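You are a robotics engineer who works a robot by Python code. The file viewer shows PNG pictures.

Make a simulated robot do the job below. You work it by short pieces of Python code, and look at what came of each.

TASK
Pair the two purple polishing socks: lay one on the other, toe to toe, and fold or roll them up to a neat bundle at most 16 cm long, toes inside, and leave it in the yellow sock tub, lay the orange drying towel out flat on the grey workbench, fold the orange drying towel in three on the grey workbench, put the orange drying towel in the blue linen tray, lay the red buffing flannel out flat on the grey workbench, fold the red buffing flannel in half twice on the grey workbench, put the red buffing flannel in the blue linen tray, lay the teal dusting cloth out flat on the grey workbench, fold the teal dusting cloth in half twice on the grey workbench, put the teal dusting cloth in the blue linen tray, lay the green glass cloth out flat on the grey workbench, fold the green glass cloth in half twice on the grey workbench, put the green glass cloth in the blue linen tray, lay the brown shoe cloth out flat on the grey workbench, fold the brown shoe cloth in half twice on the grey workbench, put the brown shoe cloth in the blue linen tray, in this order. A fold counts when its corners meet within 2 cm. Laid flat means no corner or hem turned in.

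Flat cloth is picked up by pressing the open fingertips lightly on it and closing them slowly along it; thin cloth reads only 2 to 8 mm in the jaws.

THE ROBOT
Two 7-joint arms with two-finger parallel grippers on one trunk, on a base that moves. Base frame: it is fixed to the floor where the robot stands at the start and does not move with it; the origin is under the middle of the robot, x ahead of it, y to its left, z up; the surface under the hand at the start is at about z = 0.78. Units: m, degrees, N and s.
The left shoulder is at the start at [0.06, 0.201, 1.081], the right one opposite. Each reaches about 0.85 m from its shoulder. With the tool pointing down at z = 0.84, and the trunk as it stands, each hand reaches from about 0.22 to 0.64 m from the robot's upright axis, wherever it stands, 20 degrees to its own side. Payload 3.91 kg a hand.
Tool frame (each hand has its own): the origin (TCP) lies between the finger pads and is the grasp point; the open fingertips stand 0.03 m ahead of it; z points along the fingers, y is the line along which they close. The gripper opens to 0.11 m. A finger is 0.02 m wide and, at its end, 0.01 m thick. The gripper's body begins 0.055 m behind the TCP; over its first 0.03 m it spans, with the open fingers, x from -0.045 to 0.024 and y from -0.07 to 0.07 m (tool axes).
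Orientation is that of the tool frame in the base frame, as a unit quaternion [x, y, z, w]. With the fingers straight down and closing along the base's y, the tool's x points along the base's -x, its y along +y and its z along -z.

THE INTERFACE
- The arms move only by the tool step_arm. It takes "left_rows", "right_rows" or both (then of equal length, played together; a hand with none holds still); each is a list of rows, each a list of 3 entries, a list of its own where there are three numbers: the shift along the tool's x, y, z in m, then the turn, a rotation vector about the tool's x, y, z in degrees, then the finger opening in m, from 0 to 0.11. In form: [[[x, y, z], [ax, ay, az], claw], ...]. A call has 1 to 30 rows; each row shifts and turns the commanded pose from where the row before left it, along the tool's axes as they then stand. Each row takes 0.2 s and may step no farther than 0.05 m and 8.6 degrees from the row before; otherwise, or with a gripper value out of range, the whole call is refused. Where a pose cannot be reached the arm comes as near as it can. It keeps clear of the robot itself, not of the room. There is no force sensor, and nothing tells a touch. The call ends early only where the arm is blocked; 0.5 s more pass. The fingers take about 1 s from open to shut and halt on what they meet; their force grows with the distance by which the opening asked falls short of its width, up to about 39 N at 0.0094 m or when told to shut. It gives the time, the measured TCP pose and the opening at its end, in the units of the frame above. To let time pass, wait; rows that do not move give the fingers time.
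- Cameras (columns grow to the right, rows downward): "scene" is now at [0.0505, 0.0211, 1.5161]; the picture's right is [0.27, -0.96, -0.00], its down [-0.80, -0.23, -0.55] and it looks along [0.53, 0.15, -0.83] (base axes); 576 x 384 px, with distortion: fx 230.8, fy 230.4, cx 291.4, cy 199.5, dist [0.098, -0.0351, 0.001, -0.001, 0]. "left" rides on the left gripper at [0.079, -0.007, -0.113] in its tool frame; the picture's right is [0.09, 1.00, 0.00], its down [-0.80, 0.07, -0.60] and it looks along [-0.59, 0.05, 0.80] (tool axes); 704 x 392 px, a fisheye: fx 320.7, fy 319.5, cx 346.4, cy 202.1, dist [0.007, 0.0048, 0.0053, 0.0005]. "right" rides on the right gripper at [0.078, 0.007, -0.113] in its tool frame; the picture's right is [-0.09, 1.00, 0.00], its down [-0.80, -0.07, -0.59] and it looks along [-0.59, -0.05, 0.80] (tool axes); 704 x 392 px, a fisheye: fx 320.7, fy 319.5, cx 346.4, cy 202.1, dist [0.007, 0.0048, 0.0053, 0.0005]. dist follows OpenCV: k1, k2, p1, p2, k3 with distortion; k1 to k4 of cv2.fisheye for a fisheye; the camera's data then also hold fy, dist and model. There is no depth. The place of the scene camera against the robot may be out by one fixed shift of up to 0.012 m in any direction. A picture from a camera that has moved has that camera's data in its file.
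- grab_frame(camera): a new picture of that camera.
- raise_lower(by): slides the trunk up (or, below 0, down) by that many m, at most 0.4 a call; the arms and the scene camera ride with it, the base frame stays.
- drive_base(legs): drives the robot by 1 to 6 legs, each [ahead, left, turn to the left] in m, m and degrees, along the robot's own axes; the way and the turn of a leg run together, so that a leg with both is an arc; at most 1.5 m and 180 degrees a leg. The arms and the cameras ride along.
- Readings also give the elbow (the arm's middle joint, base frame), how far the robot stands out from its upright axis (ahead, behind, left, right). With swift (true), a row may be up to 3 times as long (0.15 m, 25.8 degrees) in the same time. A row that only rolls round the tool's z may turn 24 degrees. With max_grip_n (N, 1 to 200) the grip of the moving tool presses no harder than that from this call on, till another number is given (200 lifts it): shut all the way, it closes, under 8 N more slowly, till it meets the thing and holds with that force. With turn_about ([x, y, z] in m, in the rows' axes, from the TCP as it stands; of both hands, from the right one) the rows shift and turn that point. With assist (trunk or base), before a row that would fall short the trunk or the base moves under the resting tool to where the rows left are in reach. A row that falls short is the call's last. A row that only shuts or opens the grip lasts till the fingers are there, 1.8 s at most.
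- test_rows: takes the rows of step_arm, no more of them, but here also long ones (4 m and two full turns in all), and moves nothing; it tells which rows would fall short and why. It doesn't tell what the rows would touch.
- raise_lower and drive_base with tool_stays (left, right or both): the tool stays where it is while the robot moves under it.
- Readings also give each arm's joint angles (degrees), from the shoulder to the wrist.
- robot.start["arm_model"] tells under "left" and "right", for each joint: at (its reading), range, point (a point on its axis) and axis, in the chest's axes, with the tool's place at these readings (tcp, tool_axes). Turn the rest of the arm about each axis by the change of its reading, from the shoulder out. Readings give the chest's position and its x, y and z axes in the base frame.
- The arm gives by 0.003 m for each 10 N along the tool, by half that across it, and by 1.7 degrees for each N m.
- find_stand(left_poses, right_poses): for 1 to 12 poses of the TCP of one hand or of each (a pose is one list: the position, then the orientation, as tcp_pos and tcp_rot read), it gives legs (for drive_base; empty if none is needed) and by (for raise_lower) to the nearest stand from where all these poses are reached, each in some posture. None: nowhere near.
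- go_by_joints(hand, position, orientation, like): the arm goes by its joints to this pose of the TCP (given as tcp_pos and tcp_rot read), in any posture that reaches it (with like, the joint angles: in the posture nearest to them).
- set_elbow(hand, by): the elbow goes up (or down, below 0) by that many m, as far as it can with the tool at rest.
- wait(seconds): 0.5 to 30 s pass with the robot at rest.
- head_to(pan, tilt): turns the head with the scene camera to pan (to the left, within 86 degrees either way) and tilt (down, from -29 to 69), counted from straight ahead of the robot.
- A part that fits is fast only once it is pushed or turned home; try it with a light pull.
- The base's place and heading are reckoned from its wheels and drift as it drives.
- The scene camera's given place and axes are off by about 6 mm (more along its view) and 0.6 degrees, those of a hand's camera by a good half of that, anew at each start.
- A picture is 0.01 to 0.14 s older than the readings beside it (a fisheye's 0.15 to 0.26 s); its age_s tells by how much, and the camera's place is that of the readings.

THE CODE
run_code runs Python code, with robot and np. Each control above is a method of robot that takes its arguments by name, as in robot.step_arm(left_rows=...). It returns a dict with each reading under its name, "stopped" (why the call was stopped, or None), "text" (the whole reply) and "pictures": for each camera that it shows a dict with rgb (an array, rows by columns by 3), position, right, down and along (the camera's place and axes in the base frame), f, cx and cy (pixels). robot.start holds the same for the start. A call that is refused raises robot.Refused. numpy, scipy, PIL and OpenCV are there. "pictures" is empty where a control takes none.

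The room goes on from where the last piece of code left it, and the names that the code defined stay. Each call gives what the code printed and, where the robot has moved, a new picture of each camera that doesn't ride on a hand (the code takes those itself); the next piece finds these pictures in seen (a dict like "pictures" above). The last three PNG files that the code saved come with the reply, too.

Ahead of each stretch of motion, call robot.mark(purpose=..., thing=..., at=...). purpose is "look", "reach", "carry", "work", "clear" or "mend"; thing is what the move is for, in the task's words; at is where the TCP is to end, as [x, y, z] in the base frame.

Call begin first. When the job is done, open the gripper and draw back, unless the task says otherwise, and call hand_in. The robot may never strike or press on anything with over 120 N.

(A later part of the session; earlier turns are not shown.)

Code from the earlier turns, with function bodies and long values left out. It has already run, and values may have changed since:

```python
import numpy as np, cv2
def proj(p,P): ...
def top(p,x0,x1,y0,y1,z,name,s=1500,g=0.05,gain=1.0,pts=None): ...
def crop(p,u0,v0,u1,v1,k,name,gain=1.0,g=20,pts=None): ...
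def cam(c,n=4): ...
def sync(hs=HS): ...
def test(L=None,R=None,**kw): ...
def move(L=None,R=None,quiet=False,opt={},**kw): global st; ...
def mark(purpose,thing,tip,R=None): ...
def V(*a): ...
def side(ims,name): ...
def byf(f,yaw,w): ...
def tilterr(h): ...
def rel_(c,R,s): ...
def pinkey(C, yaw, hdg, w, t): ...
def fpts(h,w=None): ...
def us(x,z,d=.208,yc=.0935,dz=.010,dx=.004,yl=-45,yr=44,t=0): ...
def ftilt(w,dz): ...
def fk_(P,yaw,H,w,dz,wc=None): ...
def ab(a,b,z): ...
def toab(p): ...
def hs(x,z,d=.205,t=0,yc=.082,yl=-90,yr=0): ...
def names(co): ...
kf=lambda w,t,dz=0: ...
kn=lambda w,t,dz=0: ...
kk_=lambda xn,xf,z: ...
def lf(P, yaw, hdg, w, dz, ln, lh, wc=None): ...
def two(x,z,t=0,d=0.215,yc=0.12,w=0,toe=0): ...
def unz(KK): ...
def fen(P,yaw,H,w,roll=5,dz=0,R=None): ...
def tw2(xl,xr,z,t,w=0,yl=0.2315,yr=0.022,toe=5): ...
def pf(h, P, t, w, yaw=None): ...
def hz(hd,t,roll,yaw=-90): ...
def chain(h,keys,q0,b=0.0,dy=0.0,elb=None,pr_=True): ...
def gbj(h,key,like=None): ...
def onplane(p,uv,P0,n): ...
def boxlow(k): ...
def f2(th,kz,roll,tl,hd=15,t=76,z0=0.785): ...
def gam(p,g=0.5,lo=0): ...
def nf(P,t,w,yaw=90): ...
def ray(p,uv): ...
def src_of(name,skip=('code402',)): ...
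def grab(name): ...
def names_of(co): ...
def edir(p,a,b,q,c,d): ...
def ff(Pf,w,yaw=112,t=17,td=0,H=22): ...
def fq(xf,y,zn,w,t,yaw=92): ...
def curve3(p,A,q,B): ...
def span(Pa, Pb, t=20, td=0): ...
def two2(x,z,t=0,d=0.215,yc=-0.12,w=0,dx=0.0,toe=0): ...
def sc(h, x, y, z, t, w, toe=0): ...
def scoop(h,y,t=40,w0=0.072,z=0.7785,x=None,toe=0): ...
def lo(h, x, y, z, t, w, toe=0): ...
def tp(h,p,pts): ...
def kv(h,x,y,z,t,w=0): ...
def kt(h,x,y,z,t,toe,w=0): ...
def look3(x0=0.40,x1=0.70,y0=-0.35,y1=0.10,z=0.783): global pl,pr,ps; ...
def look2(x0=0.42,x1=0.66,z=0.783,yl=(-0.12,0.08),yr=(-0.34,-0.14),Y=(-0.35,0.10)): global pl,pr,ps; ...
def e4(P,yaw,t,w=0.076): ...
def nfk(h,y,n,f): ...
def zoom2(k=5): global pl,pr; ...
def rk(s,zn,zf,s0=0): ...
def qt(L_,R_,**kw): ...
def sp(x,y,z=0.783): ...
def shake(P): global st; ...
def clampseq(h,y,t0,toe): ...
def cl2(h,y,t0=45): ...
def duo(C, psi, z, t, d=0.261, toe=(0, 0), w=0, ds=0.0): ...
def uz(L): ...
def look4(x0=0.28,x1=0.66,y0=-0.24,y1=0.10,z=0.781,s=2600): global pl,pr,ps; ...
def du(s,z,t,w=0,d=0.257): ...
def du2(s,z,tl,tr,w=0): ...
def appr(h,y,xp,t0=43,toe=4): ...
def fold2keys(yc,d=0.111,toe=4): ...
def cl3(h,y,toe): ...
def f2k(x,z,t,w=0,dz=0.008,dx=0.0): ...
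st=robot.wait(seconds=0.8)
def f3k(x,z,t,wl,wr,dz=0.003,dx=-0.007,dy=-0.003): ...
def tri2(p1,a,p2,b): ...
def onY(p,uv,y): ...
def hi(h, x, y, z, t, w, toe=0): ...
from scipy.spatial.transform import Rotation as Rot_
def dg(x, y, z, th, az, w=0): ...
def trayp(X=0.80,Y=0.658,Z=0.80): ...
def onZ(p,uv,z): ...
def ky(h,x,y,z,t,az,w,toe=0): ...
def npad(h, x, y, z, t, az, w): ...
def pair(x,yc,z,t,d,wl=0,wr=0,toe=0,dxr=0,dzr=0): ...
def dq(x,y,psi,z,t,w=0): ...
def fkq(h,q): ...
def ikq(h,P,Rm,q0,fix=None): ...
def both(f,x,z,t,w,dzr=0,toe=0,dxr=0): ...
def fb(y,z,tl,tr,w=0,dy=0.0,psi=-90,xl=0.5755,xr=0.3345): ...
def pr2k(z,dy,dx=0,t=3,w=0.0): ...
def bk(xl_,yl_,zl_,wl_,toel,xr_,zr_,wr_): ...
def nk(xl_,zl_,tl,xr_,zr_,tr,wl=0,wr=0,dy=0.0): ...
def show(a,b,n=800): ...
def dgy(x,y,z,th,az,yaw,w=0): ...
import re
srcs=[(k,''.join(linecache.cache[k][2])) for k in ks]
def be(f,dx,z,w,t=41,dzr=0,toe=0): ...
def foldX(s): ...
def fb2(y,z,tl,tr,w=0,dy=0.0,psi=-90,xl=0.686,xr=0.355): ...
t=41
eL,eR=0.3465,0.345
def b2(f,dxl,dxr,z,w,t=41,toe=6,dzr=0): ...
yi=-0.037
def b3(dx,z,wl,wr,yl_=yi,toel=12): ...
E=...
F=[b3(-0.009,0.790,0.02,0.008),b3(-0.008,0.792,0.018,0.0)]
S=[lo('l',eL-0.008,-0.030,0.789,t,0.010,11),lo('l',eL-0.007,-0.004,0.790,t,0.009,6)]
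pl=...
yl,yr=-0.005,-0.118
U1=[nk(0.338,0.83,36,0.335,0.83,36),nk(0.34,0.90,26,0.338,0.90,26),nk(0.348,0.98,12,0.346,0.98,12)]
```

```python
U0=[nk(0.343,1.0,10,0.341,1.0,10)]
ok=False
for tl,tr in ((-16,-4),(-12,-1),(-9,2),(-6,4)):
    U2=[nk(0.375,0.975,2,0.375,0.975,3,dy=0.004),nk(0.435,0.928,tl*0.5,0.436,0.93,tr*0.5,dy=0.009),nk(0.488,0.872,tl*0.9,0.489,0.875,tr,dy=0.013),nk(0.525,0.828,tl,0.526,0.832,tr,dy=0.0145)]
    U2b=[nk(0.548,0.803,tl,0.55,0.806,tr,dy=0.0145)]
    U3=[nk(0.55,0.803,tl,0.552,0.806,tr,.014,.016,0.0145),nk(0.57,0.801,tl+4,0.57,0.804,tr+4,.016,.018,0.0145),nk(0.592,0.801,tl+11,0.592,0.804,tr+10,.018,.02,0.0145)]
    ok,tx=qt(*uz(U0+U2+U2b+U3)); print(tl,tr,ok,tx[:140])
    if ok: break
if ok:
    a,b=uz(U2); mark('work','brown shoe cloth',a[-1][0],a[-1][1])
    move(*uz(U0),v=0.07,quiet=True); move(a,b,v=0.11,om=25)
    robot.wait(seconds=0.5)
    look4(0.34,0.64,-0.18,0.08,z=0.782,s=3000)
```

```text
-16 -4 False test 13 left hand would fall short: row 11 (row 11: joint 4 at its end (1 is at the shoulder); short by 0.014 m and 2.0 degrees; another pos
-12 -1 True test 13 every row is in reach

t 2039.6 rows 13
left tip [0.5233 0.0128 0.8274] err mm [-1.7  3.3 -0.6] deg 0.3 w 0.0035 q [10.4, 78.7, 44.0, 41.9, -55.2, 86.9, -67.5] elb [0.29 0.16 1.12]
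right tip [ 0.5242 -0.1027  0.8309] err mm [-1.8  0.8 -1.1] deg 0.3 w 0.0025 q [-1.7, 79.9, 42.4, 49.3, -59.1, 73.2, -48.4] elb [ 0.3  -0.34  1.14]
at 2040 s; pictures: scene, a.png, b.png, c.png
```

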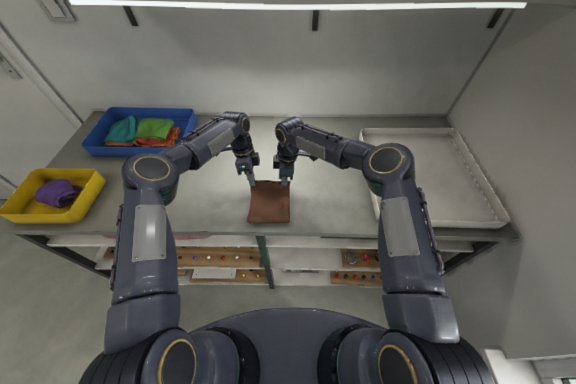

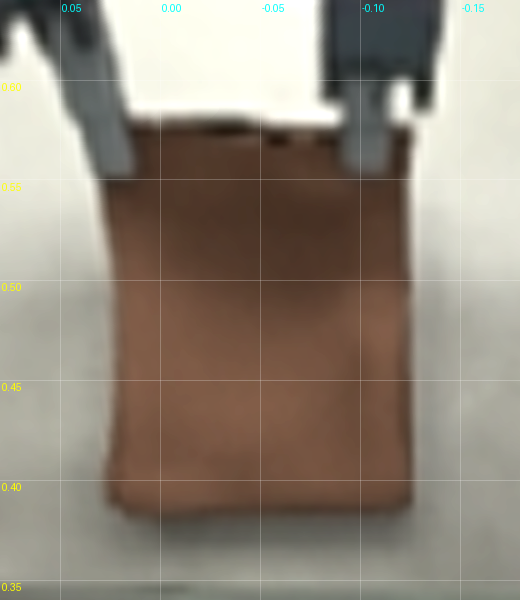

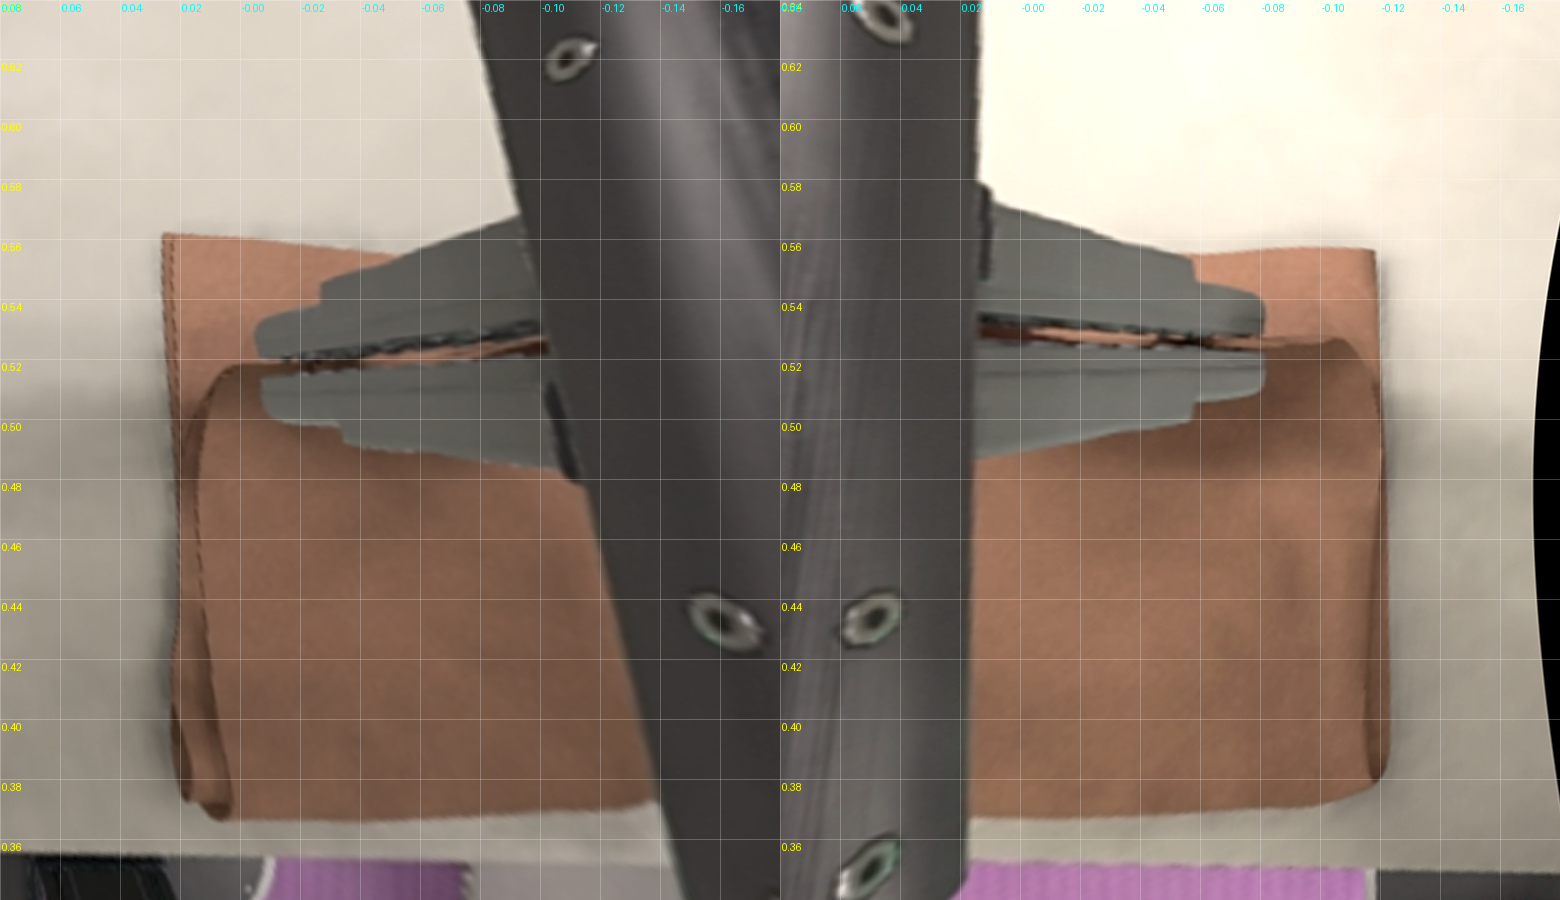

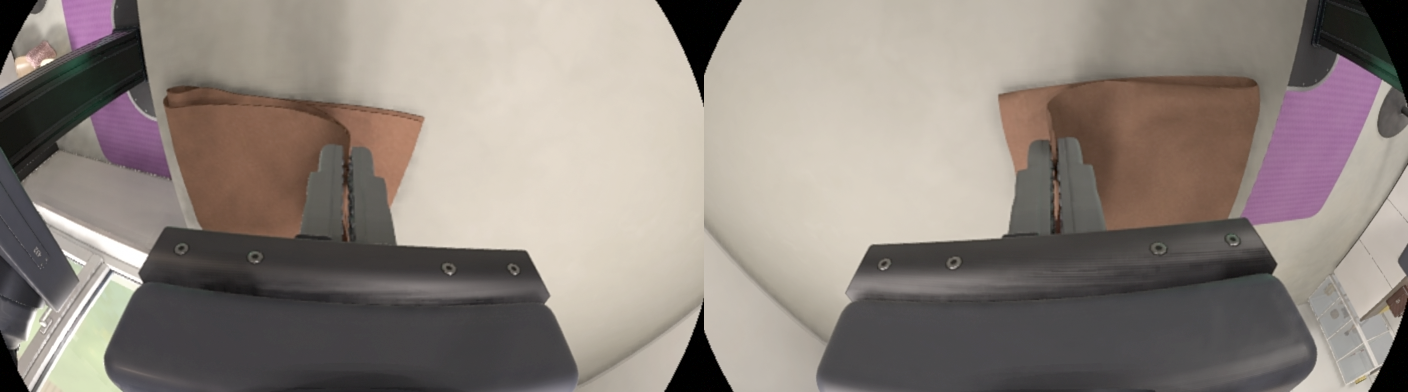

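```python
dy=0.0135
U2b=[nk(0.540,0.803,-13,0.538,0.805,-3,dy=dy)]
U3=[nk(0.542,0.803,-13,0.540,0.805,-3,.014,.016,dy),nk(0.562,0.801,-9,0.56,0.803,2,.016,.018,dy),nk(0.584,0.801,-2,0.582,0.803,8,.018,.02,dy),nk(0.588,0.835,2,0.586,0.838,10,.025,.025,dy)]
if test(*uz(U2b+U3)):
    move(*uz(U2b),v=0.05)
    a,b=uz(U3); mark('clear','brown shoe cloth',a[-1][0],a[-1][1])
    move(a,b,v=0.055)
    robot.wait(seconds=0.5)
    look4(0.34,0.64,-0.18,0.08,z=0.784,s=3000)
    crop(gam(pl,0.8),270,50,370,130,10,'c.png')
```

```text
test 7 every row is in reach
t 2042.0 rows 5
left tip [0.537  0.0108 0.8027] err mm [-3.   2.3 -0.3] deg 0.3 w 0.0035 q [6.9, 84.9, 42.8, 29.9, -55.4, 89.4, -72.5] elb [0.3  0.13 1.09]
right tip [ 0.5363 -0.106   0.8049] err mm [-1.7 -1.5 -0.1] deg 0.3 w 0.0025 q [-2.9, 85.1, 41.9, 40.4, -58.1, 75.2, -53.5] elb [ 0.3  -0.32  1.11]
t 2046.1 rows 10
left tip [0.5872 0.0112 0.8369] err mm [-0.8  2.7  1.9] deg 0.3 w 0.025 q [8.9, 78.9, 44.8, 38.5, -60.6, 76.5, -69.3] elb [0.29 0.15 1.12]
right tip [ 0.5847 -0.1048  0.839 ] err mm [-1.3 -0.3  1. ] deg 0.3 w 0.0242 q [-3.7, 81.5, 41.2, 42.8, -64.3, 66.7, -51.1] elb [ 0.3  -0.32  1.14]
at 2047 s; pictures: scene, a.png, b.png, c.png
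```

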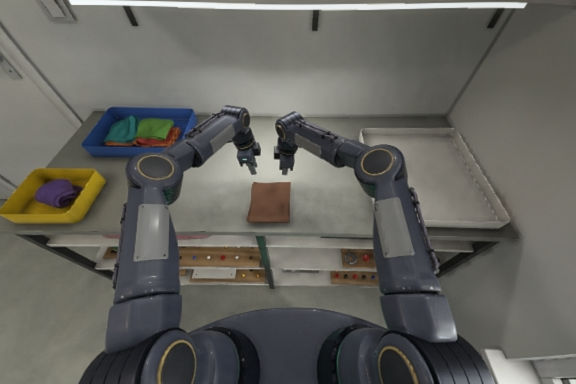

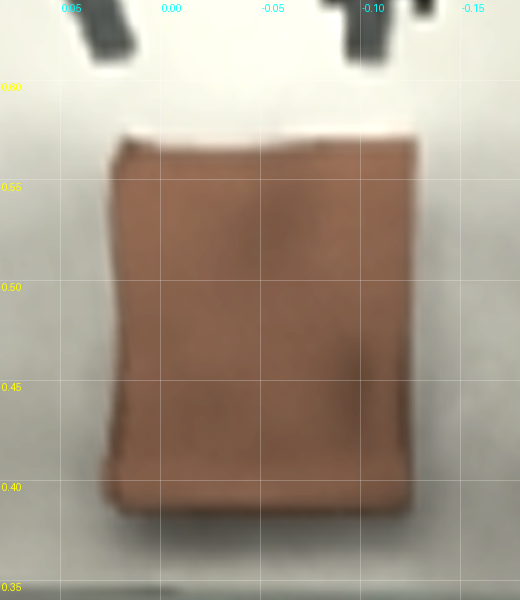

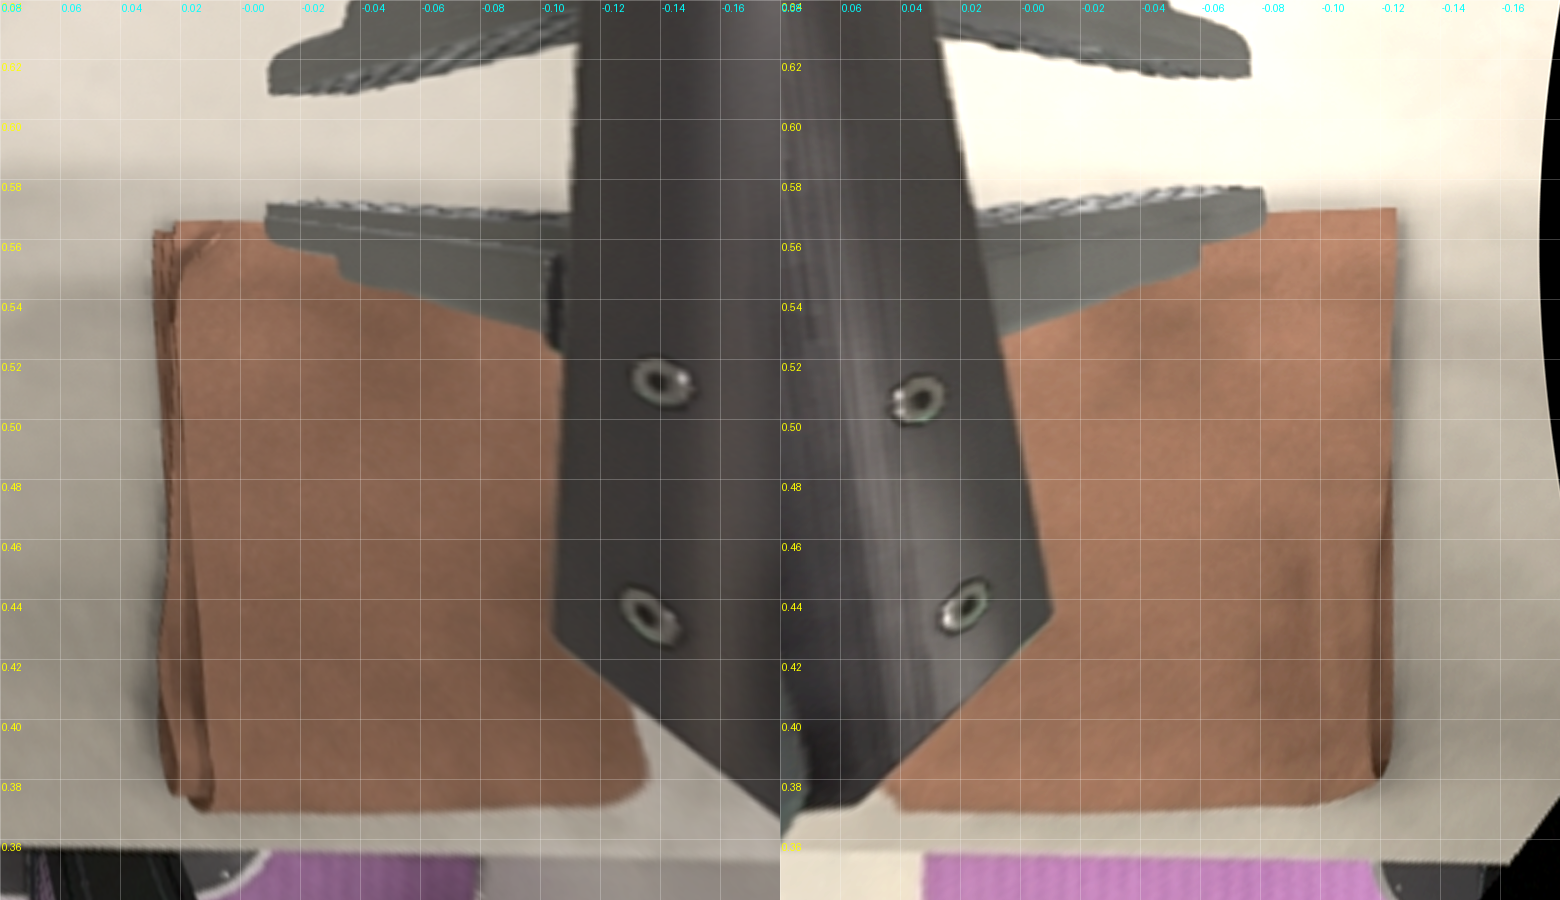

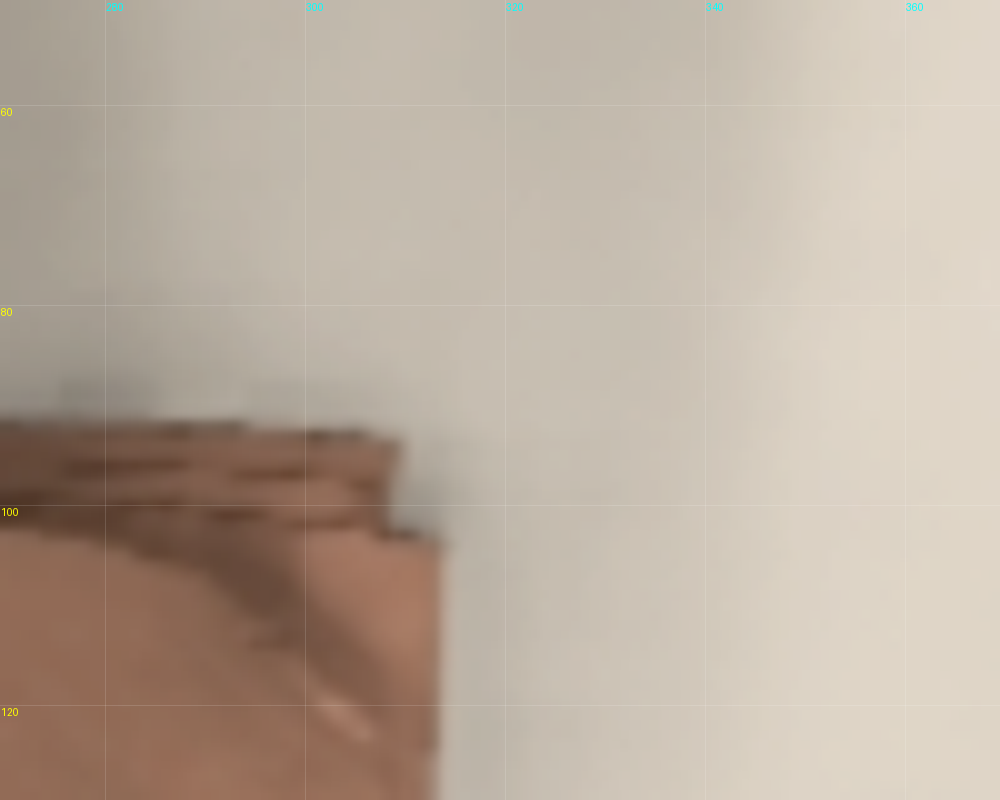

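```python
ps=cam('scene',24); pl=cam('left',24)
crop(gam(ps,0.8),244,174,268,194,40,'a.png',g=2)
crop(gam(pl,0.7),278,85,323,135,20,'b.png',g=5)
for nm,P in (('bottom',V(0.563,0.029,0.781)),('third',V(0.566,0.0235,0.785))):
    print(nm,np.round(proj(ps,P),1),np.round(proj(pl,P),1))
```

```text
bottom [250.8 183.5] [309.5  91.1]
third [252.2 182.2] [313.5 101.6]
at 2047 s; pictures: a.png, b.png
```

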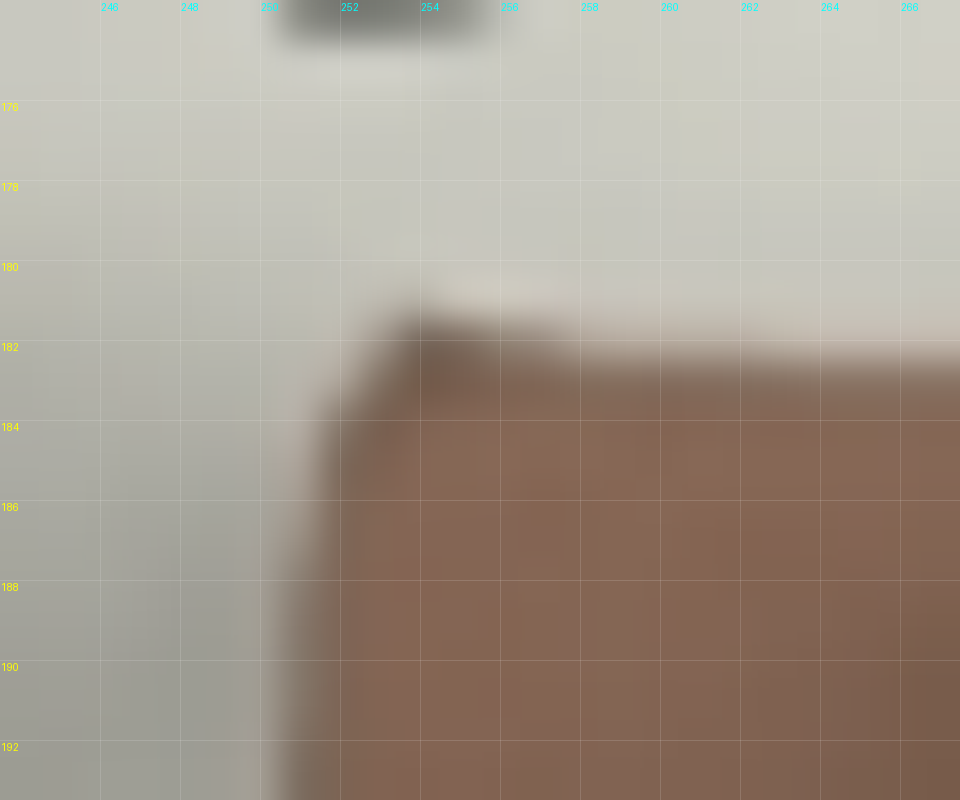

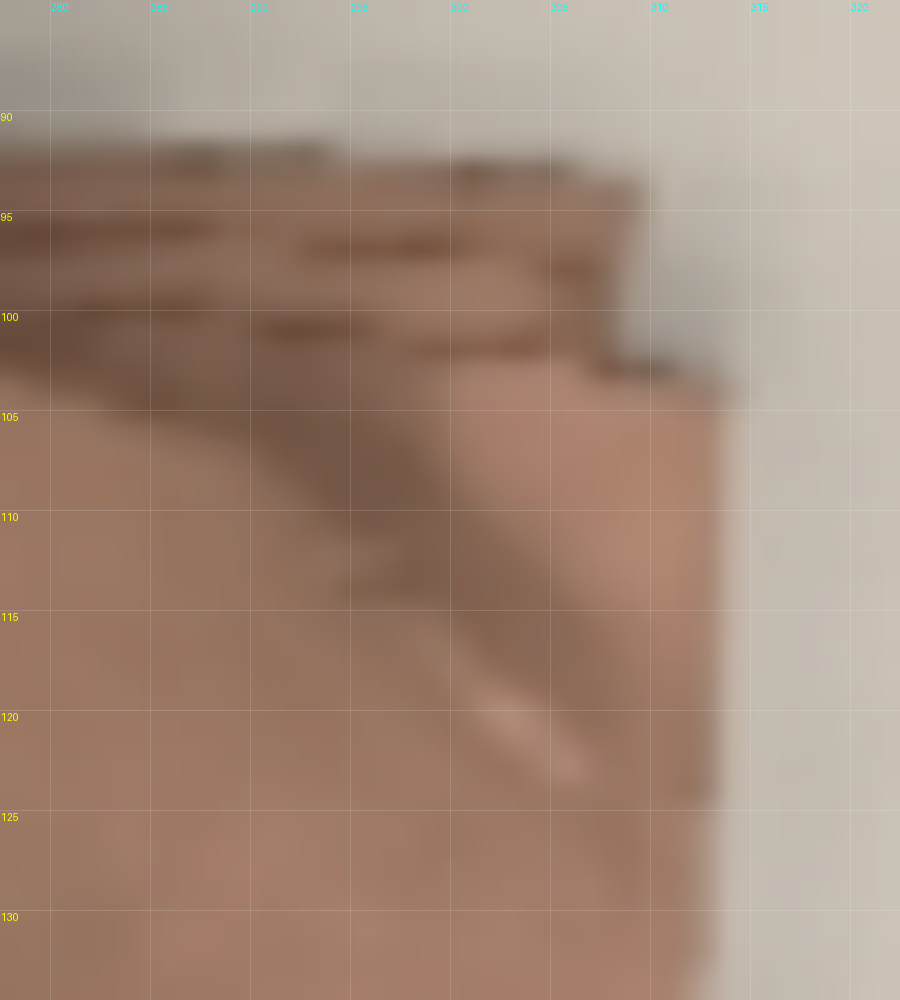

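```python
b0,e0=tri2(ps,(251.2,183.7),pl,(309.8,93.3)); print('bottom',b0,e0)
for uv in ((295,114),(297,113),(301,119)):
    p,e=tri2(ps,(253.7,181.4),pl,uv); print(uv,p,e,np.round(p-b0,4),np.linalg.norm(p-b0))
```

```text
bottom [0.563  0.0274 0.7799] 0.0009
(295, 114) [0.5573 0.0173 0.7974] 0.0063 [-0.0057 -0.0101  0.0175] 0.020994046775216962
(297, 113) [0.5584 0.0175 0.7962] 0.0062 [-0.0046 -0.0099  0.0163] 0.019617849015628568
(301, 119) [0.5598 0.0159 0.7969] 0.0017 [-0.0032 -0.0115  0.017 ] 0.020772337374498816
at 2047 s; pictures: none, as the robot has not moved
```

```python
A=[ky('l',0.565,0.005,0.85,3,-45,0.045),npad('l',0.542,0.008,0.825,8,-98,0.05),npad('l',0.540,0.006,0.80,8,-105,0.05)]
AR=[kt('r',0.53,-0.20,0.875,10,5,0.04),kt('r',0.43,-0.23,0.895,16,5,0.06),kt('r',0.37,-0.21,0.89,22,6,0.08)]
B=[npad('l',0.540,0.006,0.7885,8,-105,0.05),npad('l',0.559,0.021,0.7875,6,-105,0.05)]
Bp=[npad('l',0.559,0.021,0.7828,0,-105,0.05)]
if test(A+B+Bp,AR+[AR[-1]]*3):
    mark('mend','brown shoe cloth',Bp[-1][0],Bp[-1][1])
    move(A,AR,v=0.14,om=50,quiet=True); move(B,None,v=0.03,quiet=True); move(Bp,None,v=0.02)
    robot.wait(seconds=0.5)
    pl=cam('left',12); ps=cam('scene',8)
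    crop(gam(pl,0.7),230,80,450,250,5,'a.png',g=20)
```

```text
test 21 every row is in reach
t 2054.6 rows 4
left tip [ 0.5494 -0.0099  0.7856] err mm [-0.6  2.9  2.8] deg 0.2 w 0.0499 q [10.5, 82.5, 47.5, 48.6, -71.9, 75.3, -162.7] elb [0.29 0.15 1.1 ]
at 2055 s; pictures: scene, a.png
```

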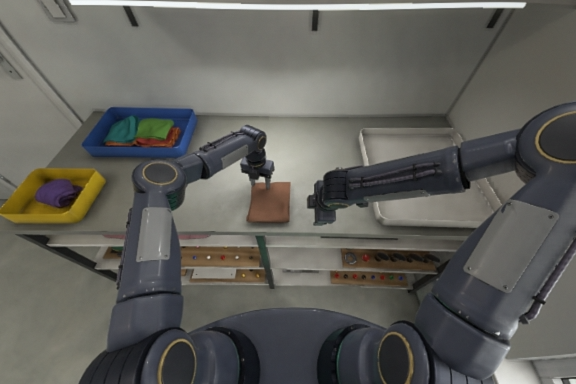

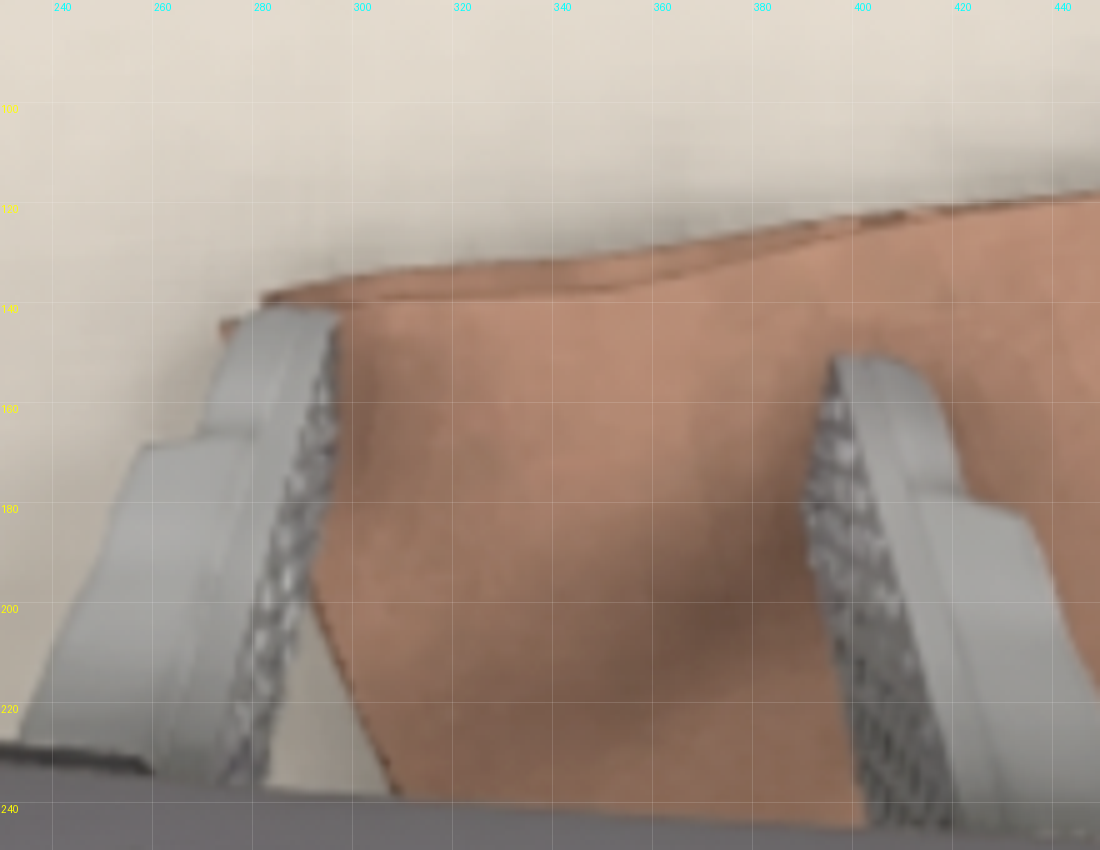

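```python
def rotk(cx,cy,phi,z=0.7828,w=0.05):
    o=Rot_.from_rotvec([0,0,np.radians(phi)]).apply([-0.013,-0.040,0]); return ky('l',cx+o[0],cy+o[1],z,0,-105+phi,w)
C=[rotk(0.53,0.06,22),rotk(0.475,0.075,45),rotk(0.415,0.065,68),rotk(0.357,0.037,91)]
if test(C,None):
    mark('carry','brown shoe cloth',C[-1][0],C[-1][1])
    move(C,None,v=0.06,om=28)
    robot.wait(seconds=3.0)
    D=[rotk(0.357,0.037,91,0.805),ky('l',0.372,0.022,0.84,16,-4,0.07,4)]
    mark('clear','brown shoe cloth',D[-1][0],D[-1][1])
    move(D,None,v=0.08)
    robot.wait(seconds=1.0)
    look4(0.30,0.56,-0.19,0.08,z=0.783,s=3000)
    crop(gam(pl,0.7),270,50,390,150,9,'c.png',g=10)
```

```text
test 15 every row is in reach
t 2059.1 rows 18
left tip [0.3959 0.0277 0.7857] err mm [-1.3  3.   2.9] deg 0.4 w 0.0499 q [22.7, 62.5, 38.5, 95.6, -72.2, 57.7, -49.8] elb [0.24 0.24 1.19]
t 2064.5 rows 6
left tip [0.3707 0.0249 0.8402] err mm [-1.3  2.9  0.2] deg 0.2 w 0.0702 q [27.0, 47.5, 40.1, 115.9, -85.2, 42.0, -23.8] elb [0.18 0.26 1.25]
at 2065 s; pictures: scene, a.png, b.png, c.png
```

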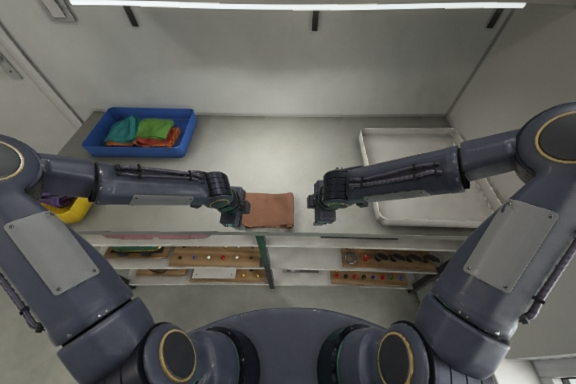

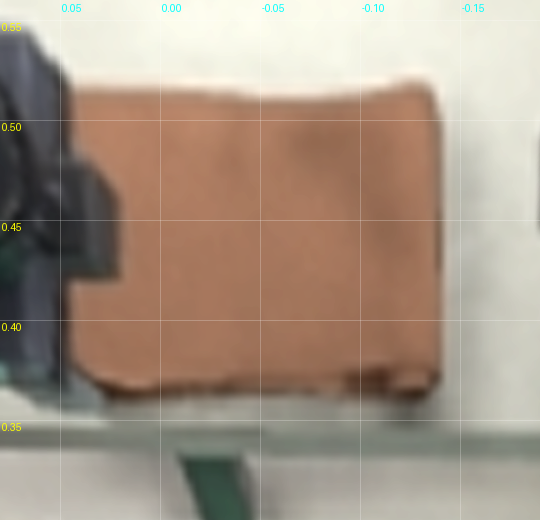

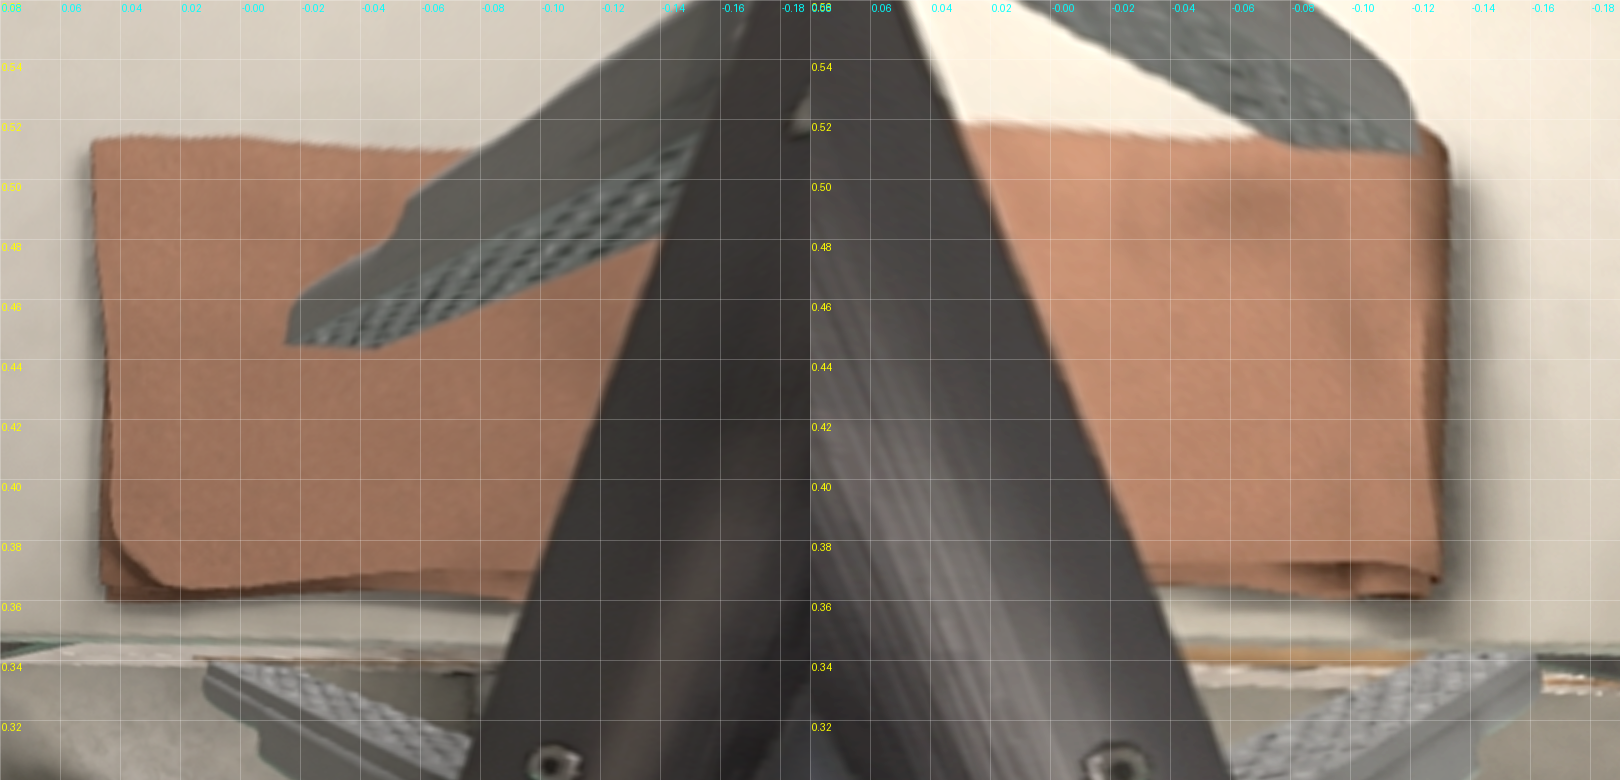

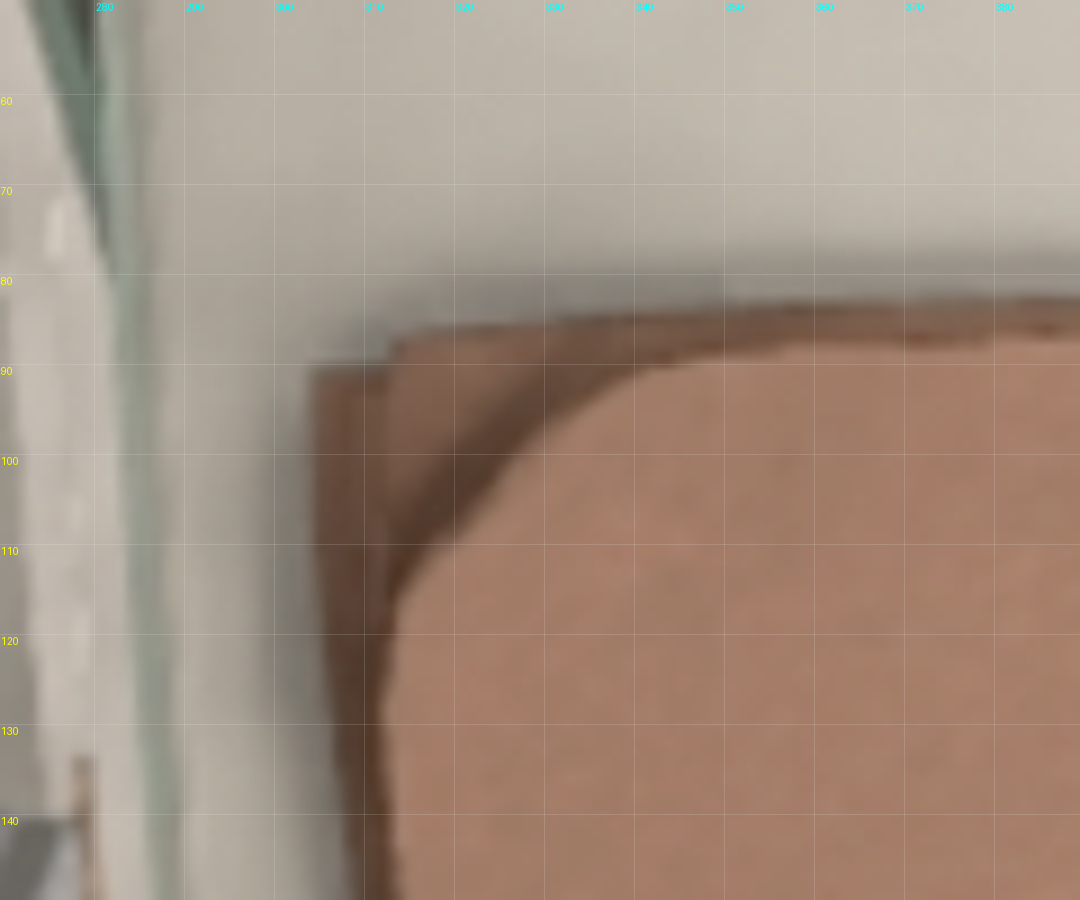

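```python
pl=cam('left',24)
crop(gam(pl,0.7),298,78,352,128,18,'a.png',g=5)
b0=onZ(pl,(304,90),0.780); th=onZ(pl,(312.5,87.3),0.7845); h1=onZ(pl,(313.5,117),0.7865); h2=onZ(pl,(341,90.5),0.7865)
print(b0,th,h1,h2,pl['position'])
for z in (0.79,0.793,0.796,0.799,0.802):
    p=onZ(pl,(321,109),z); print(z,p,'legs',np.round([np.linalg.norm(p-h1),np.linalg.norm(p-h2)],4),'to bottom',round(float(np.linalg.norm(p-b0)),4))
print([ (i,re.findall(r'drive_to\([^)]*\)',s)) for i,(k,s) in enumerate(srcs) if re.search(r'drive_to\(0\.[3-9]',s)])
```

```text
[0.36  0.044 0.78 ] [0.365 0.047 0.784] [0.364 0.027 0.786] [0.383 0.044 0.786] [0.3319 0.1204 0.9746]
0.79 [0.369 0.034 0.79 ] legs [0.0095 0.0177] to bottom 0.0168
0.793 [0.368 0.035 0.793] legs [0.0114 0.0188] to bottom 0.0177
0.796 [0.367 0.036 0.796] legs [0.0138 0.0205] to bottom 0.0192
0.799 [0.367 0.038 0.799] legs [0.0173 0.0215] to bottom 0.0211
0.802 [0.366 0.039 0.802] legs [0.0201 0.0239] to bottom 0.0233
[(587, ['drive_to(0.30,xb=0.006)'])]
at 2065 s; pictures: a.png
```

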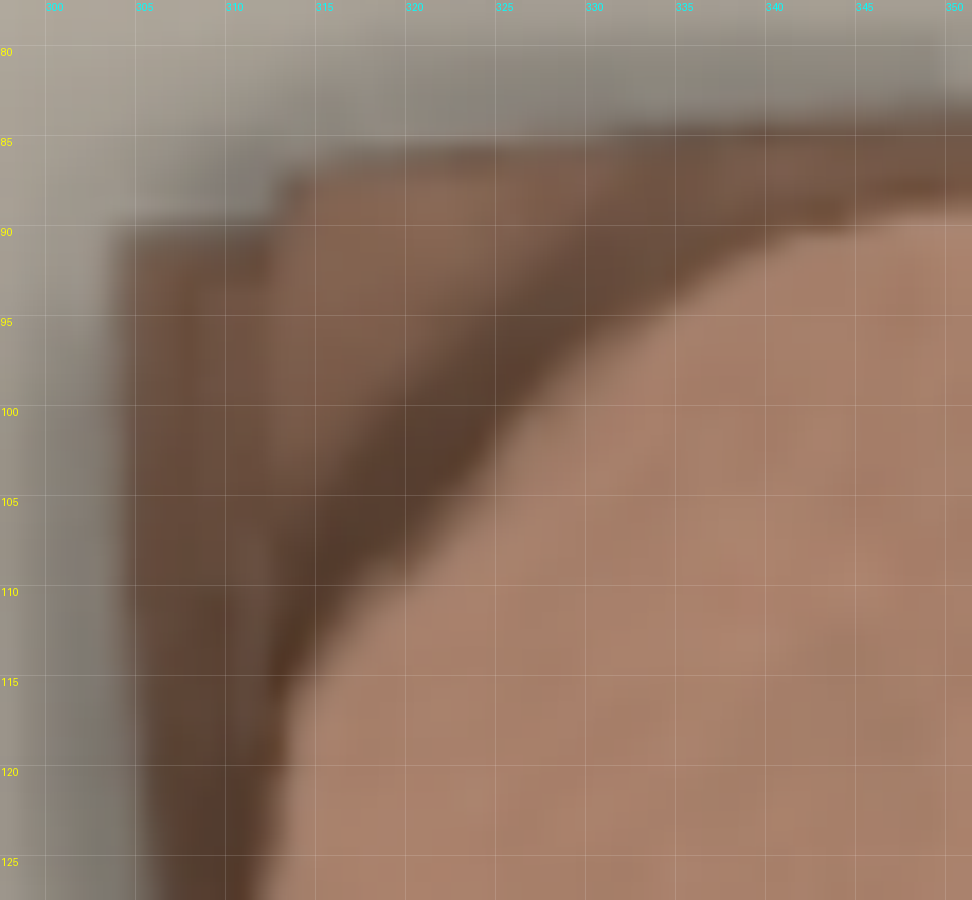

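```python
sync()
A=[ky('l',0.395,0.012,0.825,5,-36,0.045),ky('l',0.404,0.006,0.80,0,-45,0.04)]
B=[ky('l',0.404,0.006,0.7835,0,-45,0.04)]
C=[ky('l',0.395,0.003,0.7835,0,-22,0.04),ky('l',0.388,0.0,0.7835,0,0,0.04)]
if test(A+B+C,None):
    mark('mend','brown shoe cloth',C[-1][0],C[-1][1])
    move(A,None,v=0.10,om=45,quiet=True); move(B,None,v=0.03); move(C,None,v=0.05,om=28)
    robot.wait(seconds=0.5)
    pl=cam('left',16); ps=cam('scene',8)
    top(gam(pl,0.7),0.31,0.40,-0.05,0.05,0.783,'a.png',s=9000,g=0.01)
    crop(gam(pl,0.7),200,90,330,220,7,'b.png',g=10)
```

```text
test 16 every row is in reach
t 2068.5 rows 4
left tip [0.4056 0.004  0.7847] err mm [ 1.6 -2.   1.2] deg 0.4 w 0.0396 q [21.0, 65.6, 41.1, 92.8, -73.6, 60.9, -79.3] elb [0.24 0.23 1.17]
t 2070.7 rows 10
left tip [0.3884 0.0004 0.7849] err mm [0.4 0.4 1.4] deg 0.4 w 0.0395 q [17.9, 62.8, 36.1, 96.0, -70.5, 56.3, -33.1] elb [0.24 0.22 1.2 ]
at 2071 s; pictures: scene, a.png, b.png
```

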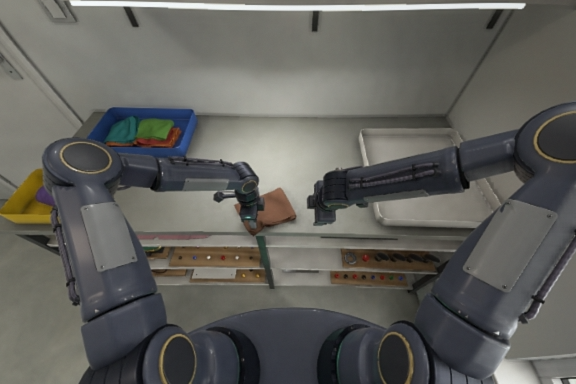

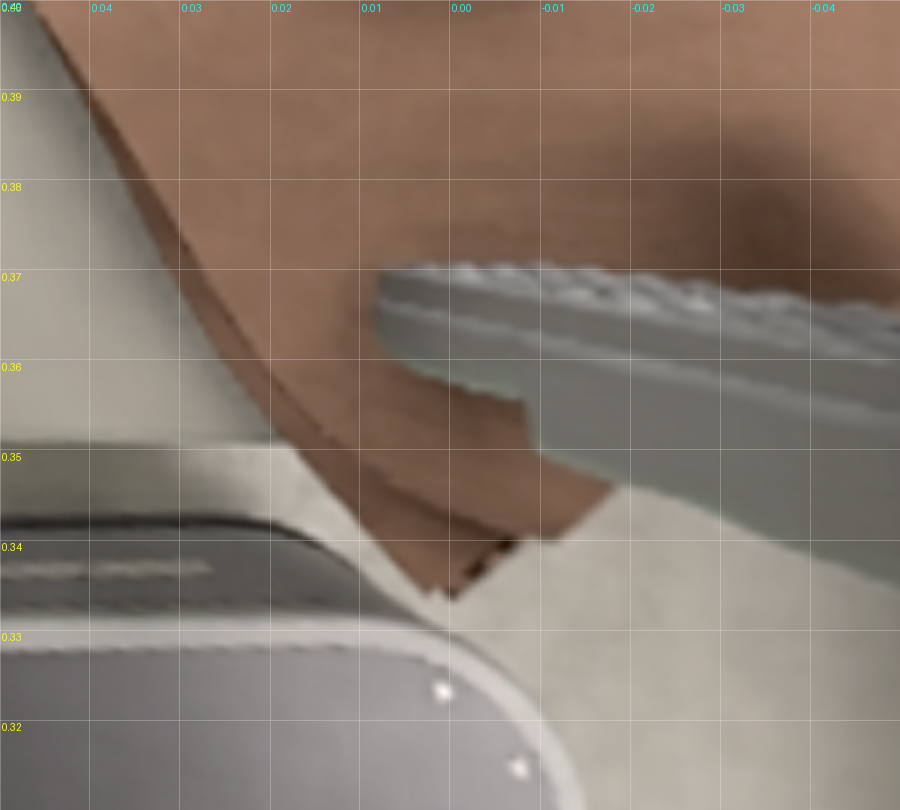

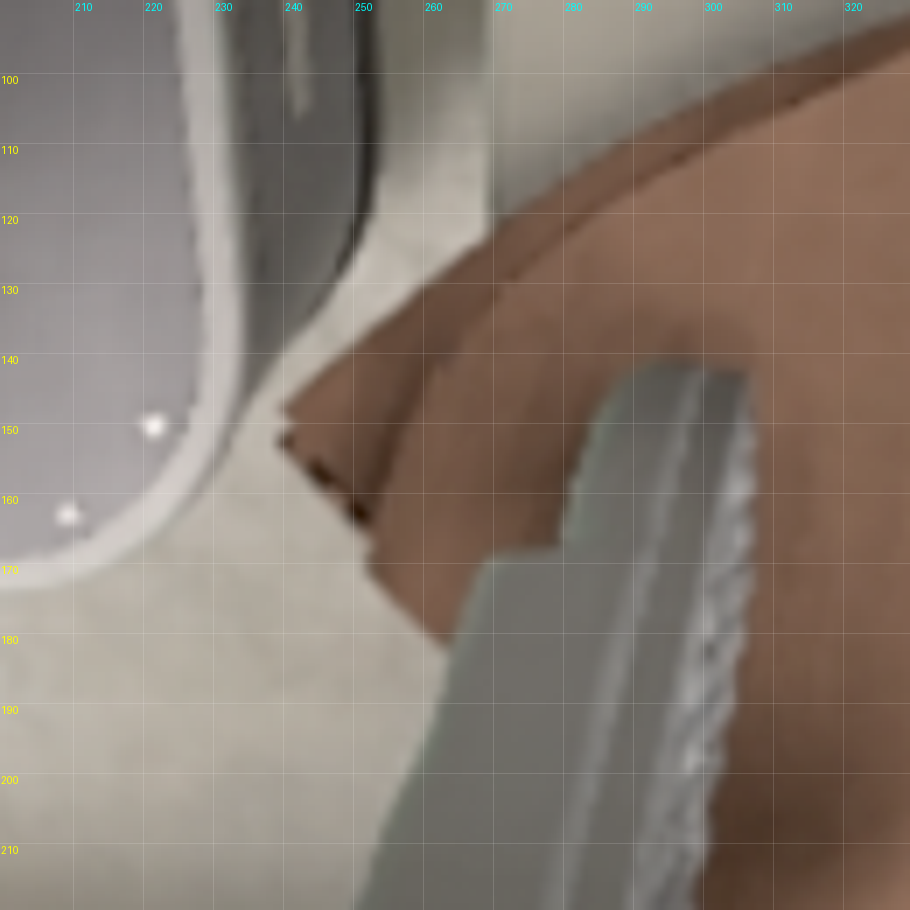

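```python
yk=0.001
K=[hi('l',0.408,yk,0.791,3,.04),hi('l',0.372,yk,0.7905,3,.011),hi('l',0.353,yk,0.789,2,.010)]
K4=[hi('l',0.353,yk,0.783,0,.010)]
K5=[hi('l',0.353,yk,0.783,15,.012),hi('l',0.353,yk,0.783,28,.015)]
K6=[hi('l',0.353,yk,0.783,43,.017)]
if test(K+K4+K5+K6,None):
    mark('mend','brown shoe cloth',K6[-1][0],K6[-1][1])
    move(K,None,v=0.04,quiet=True); move(K4,None,v=0.02,quiet=True); move(K5,None,v=0.03,om=20)
    robot.wait(seconds=0.5)
    pl=cam('left',12)
    crop(gam(pl,0.7),280,90,410,220,7,'b.png',g=10)
```

```text
test 12 every row is in reach
t 2076.6 rows 9
left tip [ 0.3461 -0.0009  0.7846] err mm [-0.3 -1.9  5.1] deg 0.4 w 0.0144 q [17.7, 59.1, 28.9, 126.4, -130.4, 51.5, 26.3] elb [0.24 0.22 1.22]
at 2077 s; pictures: scene, b.png
```

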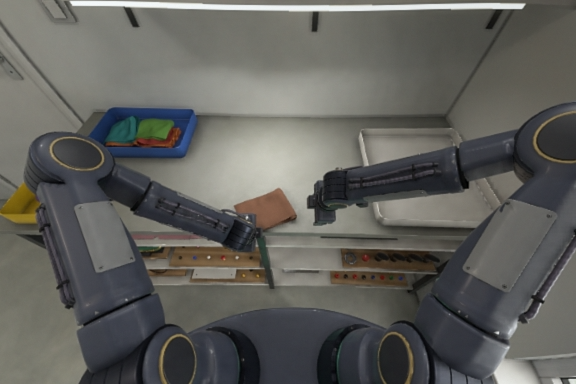

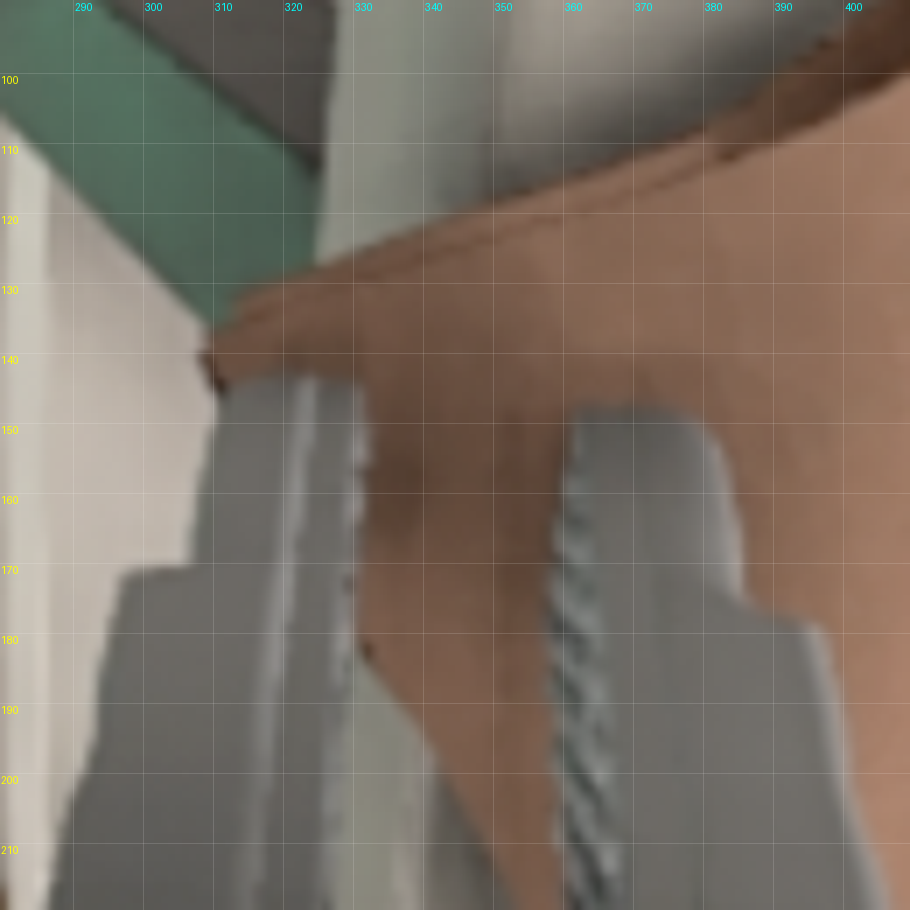

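```python
K6=[hi('l',0.358,yk,0.784,29,.0195),hi('l',0.358,yk,0.784,42,.021)]
if test(K6,None):
    move(K6,None,v=0.02,om=15)
    robot.wait(seconds=1.5)
    pa=cam('left',12)
    K7=[hi('l',0.357,yk,0.80,36,.024),kt('l',0.365,yk+0.002,0.825,14,0,0.04)]
    mark('clear','brown shoe cloth',K7[-1][0],K7[-1][1])
    move(K7,None,v=0.06,om=35)
    robot.wait(seconds=0.8)
    pl=cam('left',16); ps=cam('scene',8)
    crop(gam(pa,0.7),280,90,410,220,6,'a.png',g=10)
    crop(gam(pl,0.7),250,60,380,190,7,'b.png',g=10)
    top(gam(pl,0.7),0.31,0.40,-0.05,0.05,0.783,'c.png',s=8000,g=0.01)
```

```text
test 5 every row is in reach
t 2079.1 rows 7
left tip [ 0.3453 -0.0006  0.785 ] err mm [-4.9 -1.6  8. ] deg 0.5 w 0.0194 q [20.1, 67.4, 26.8, 131.8, -154.0, 69.5, 40.4] elb [0.25 0.22 1.17]
t 2082.5 rows 6
left tip [0.3666 0.0028 0.8265] err mm [ 1.6 -0.2  1.5] deg 0.4 w 0.0401 q [13.8, 49.3, 30.0, 114.6, -85.7, 42.4, -11.4] elb [0.21 0.21 1.27]
at 2083 s; pictures: scene, a.png, b.png, c.png
```

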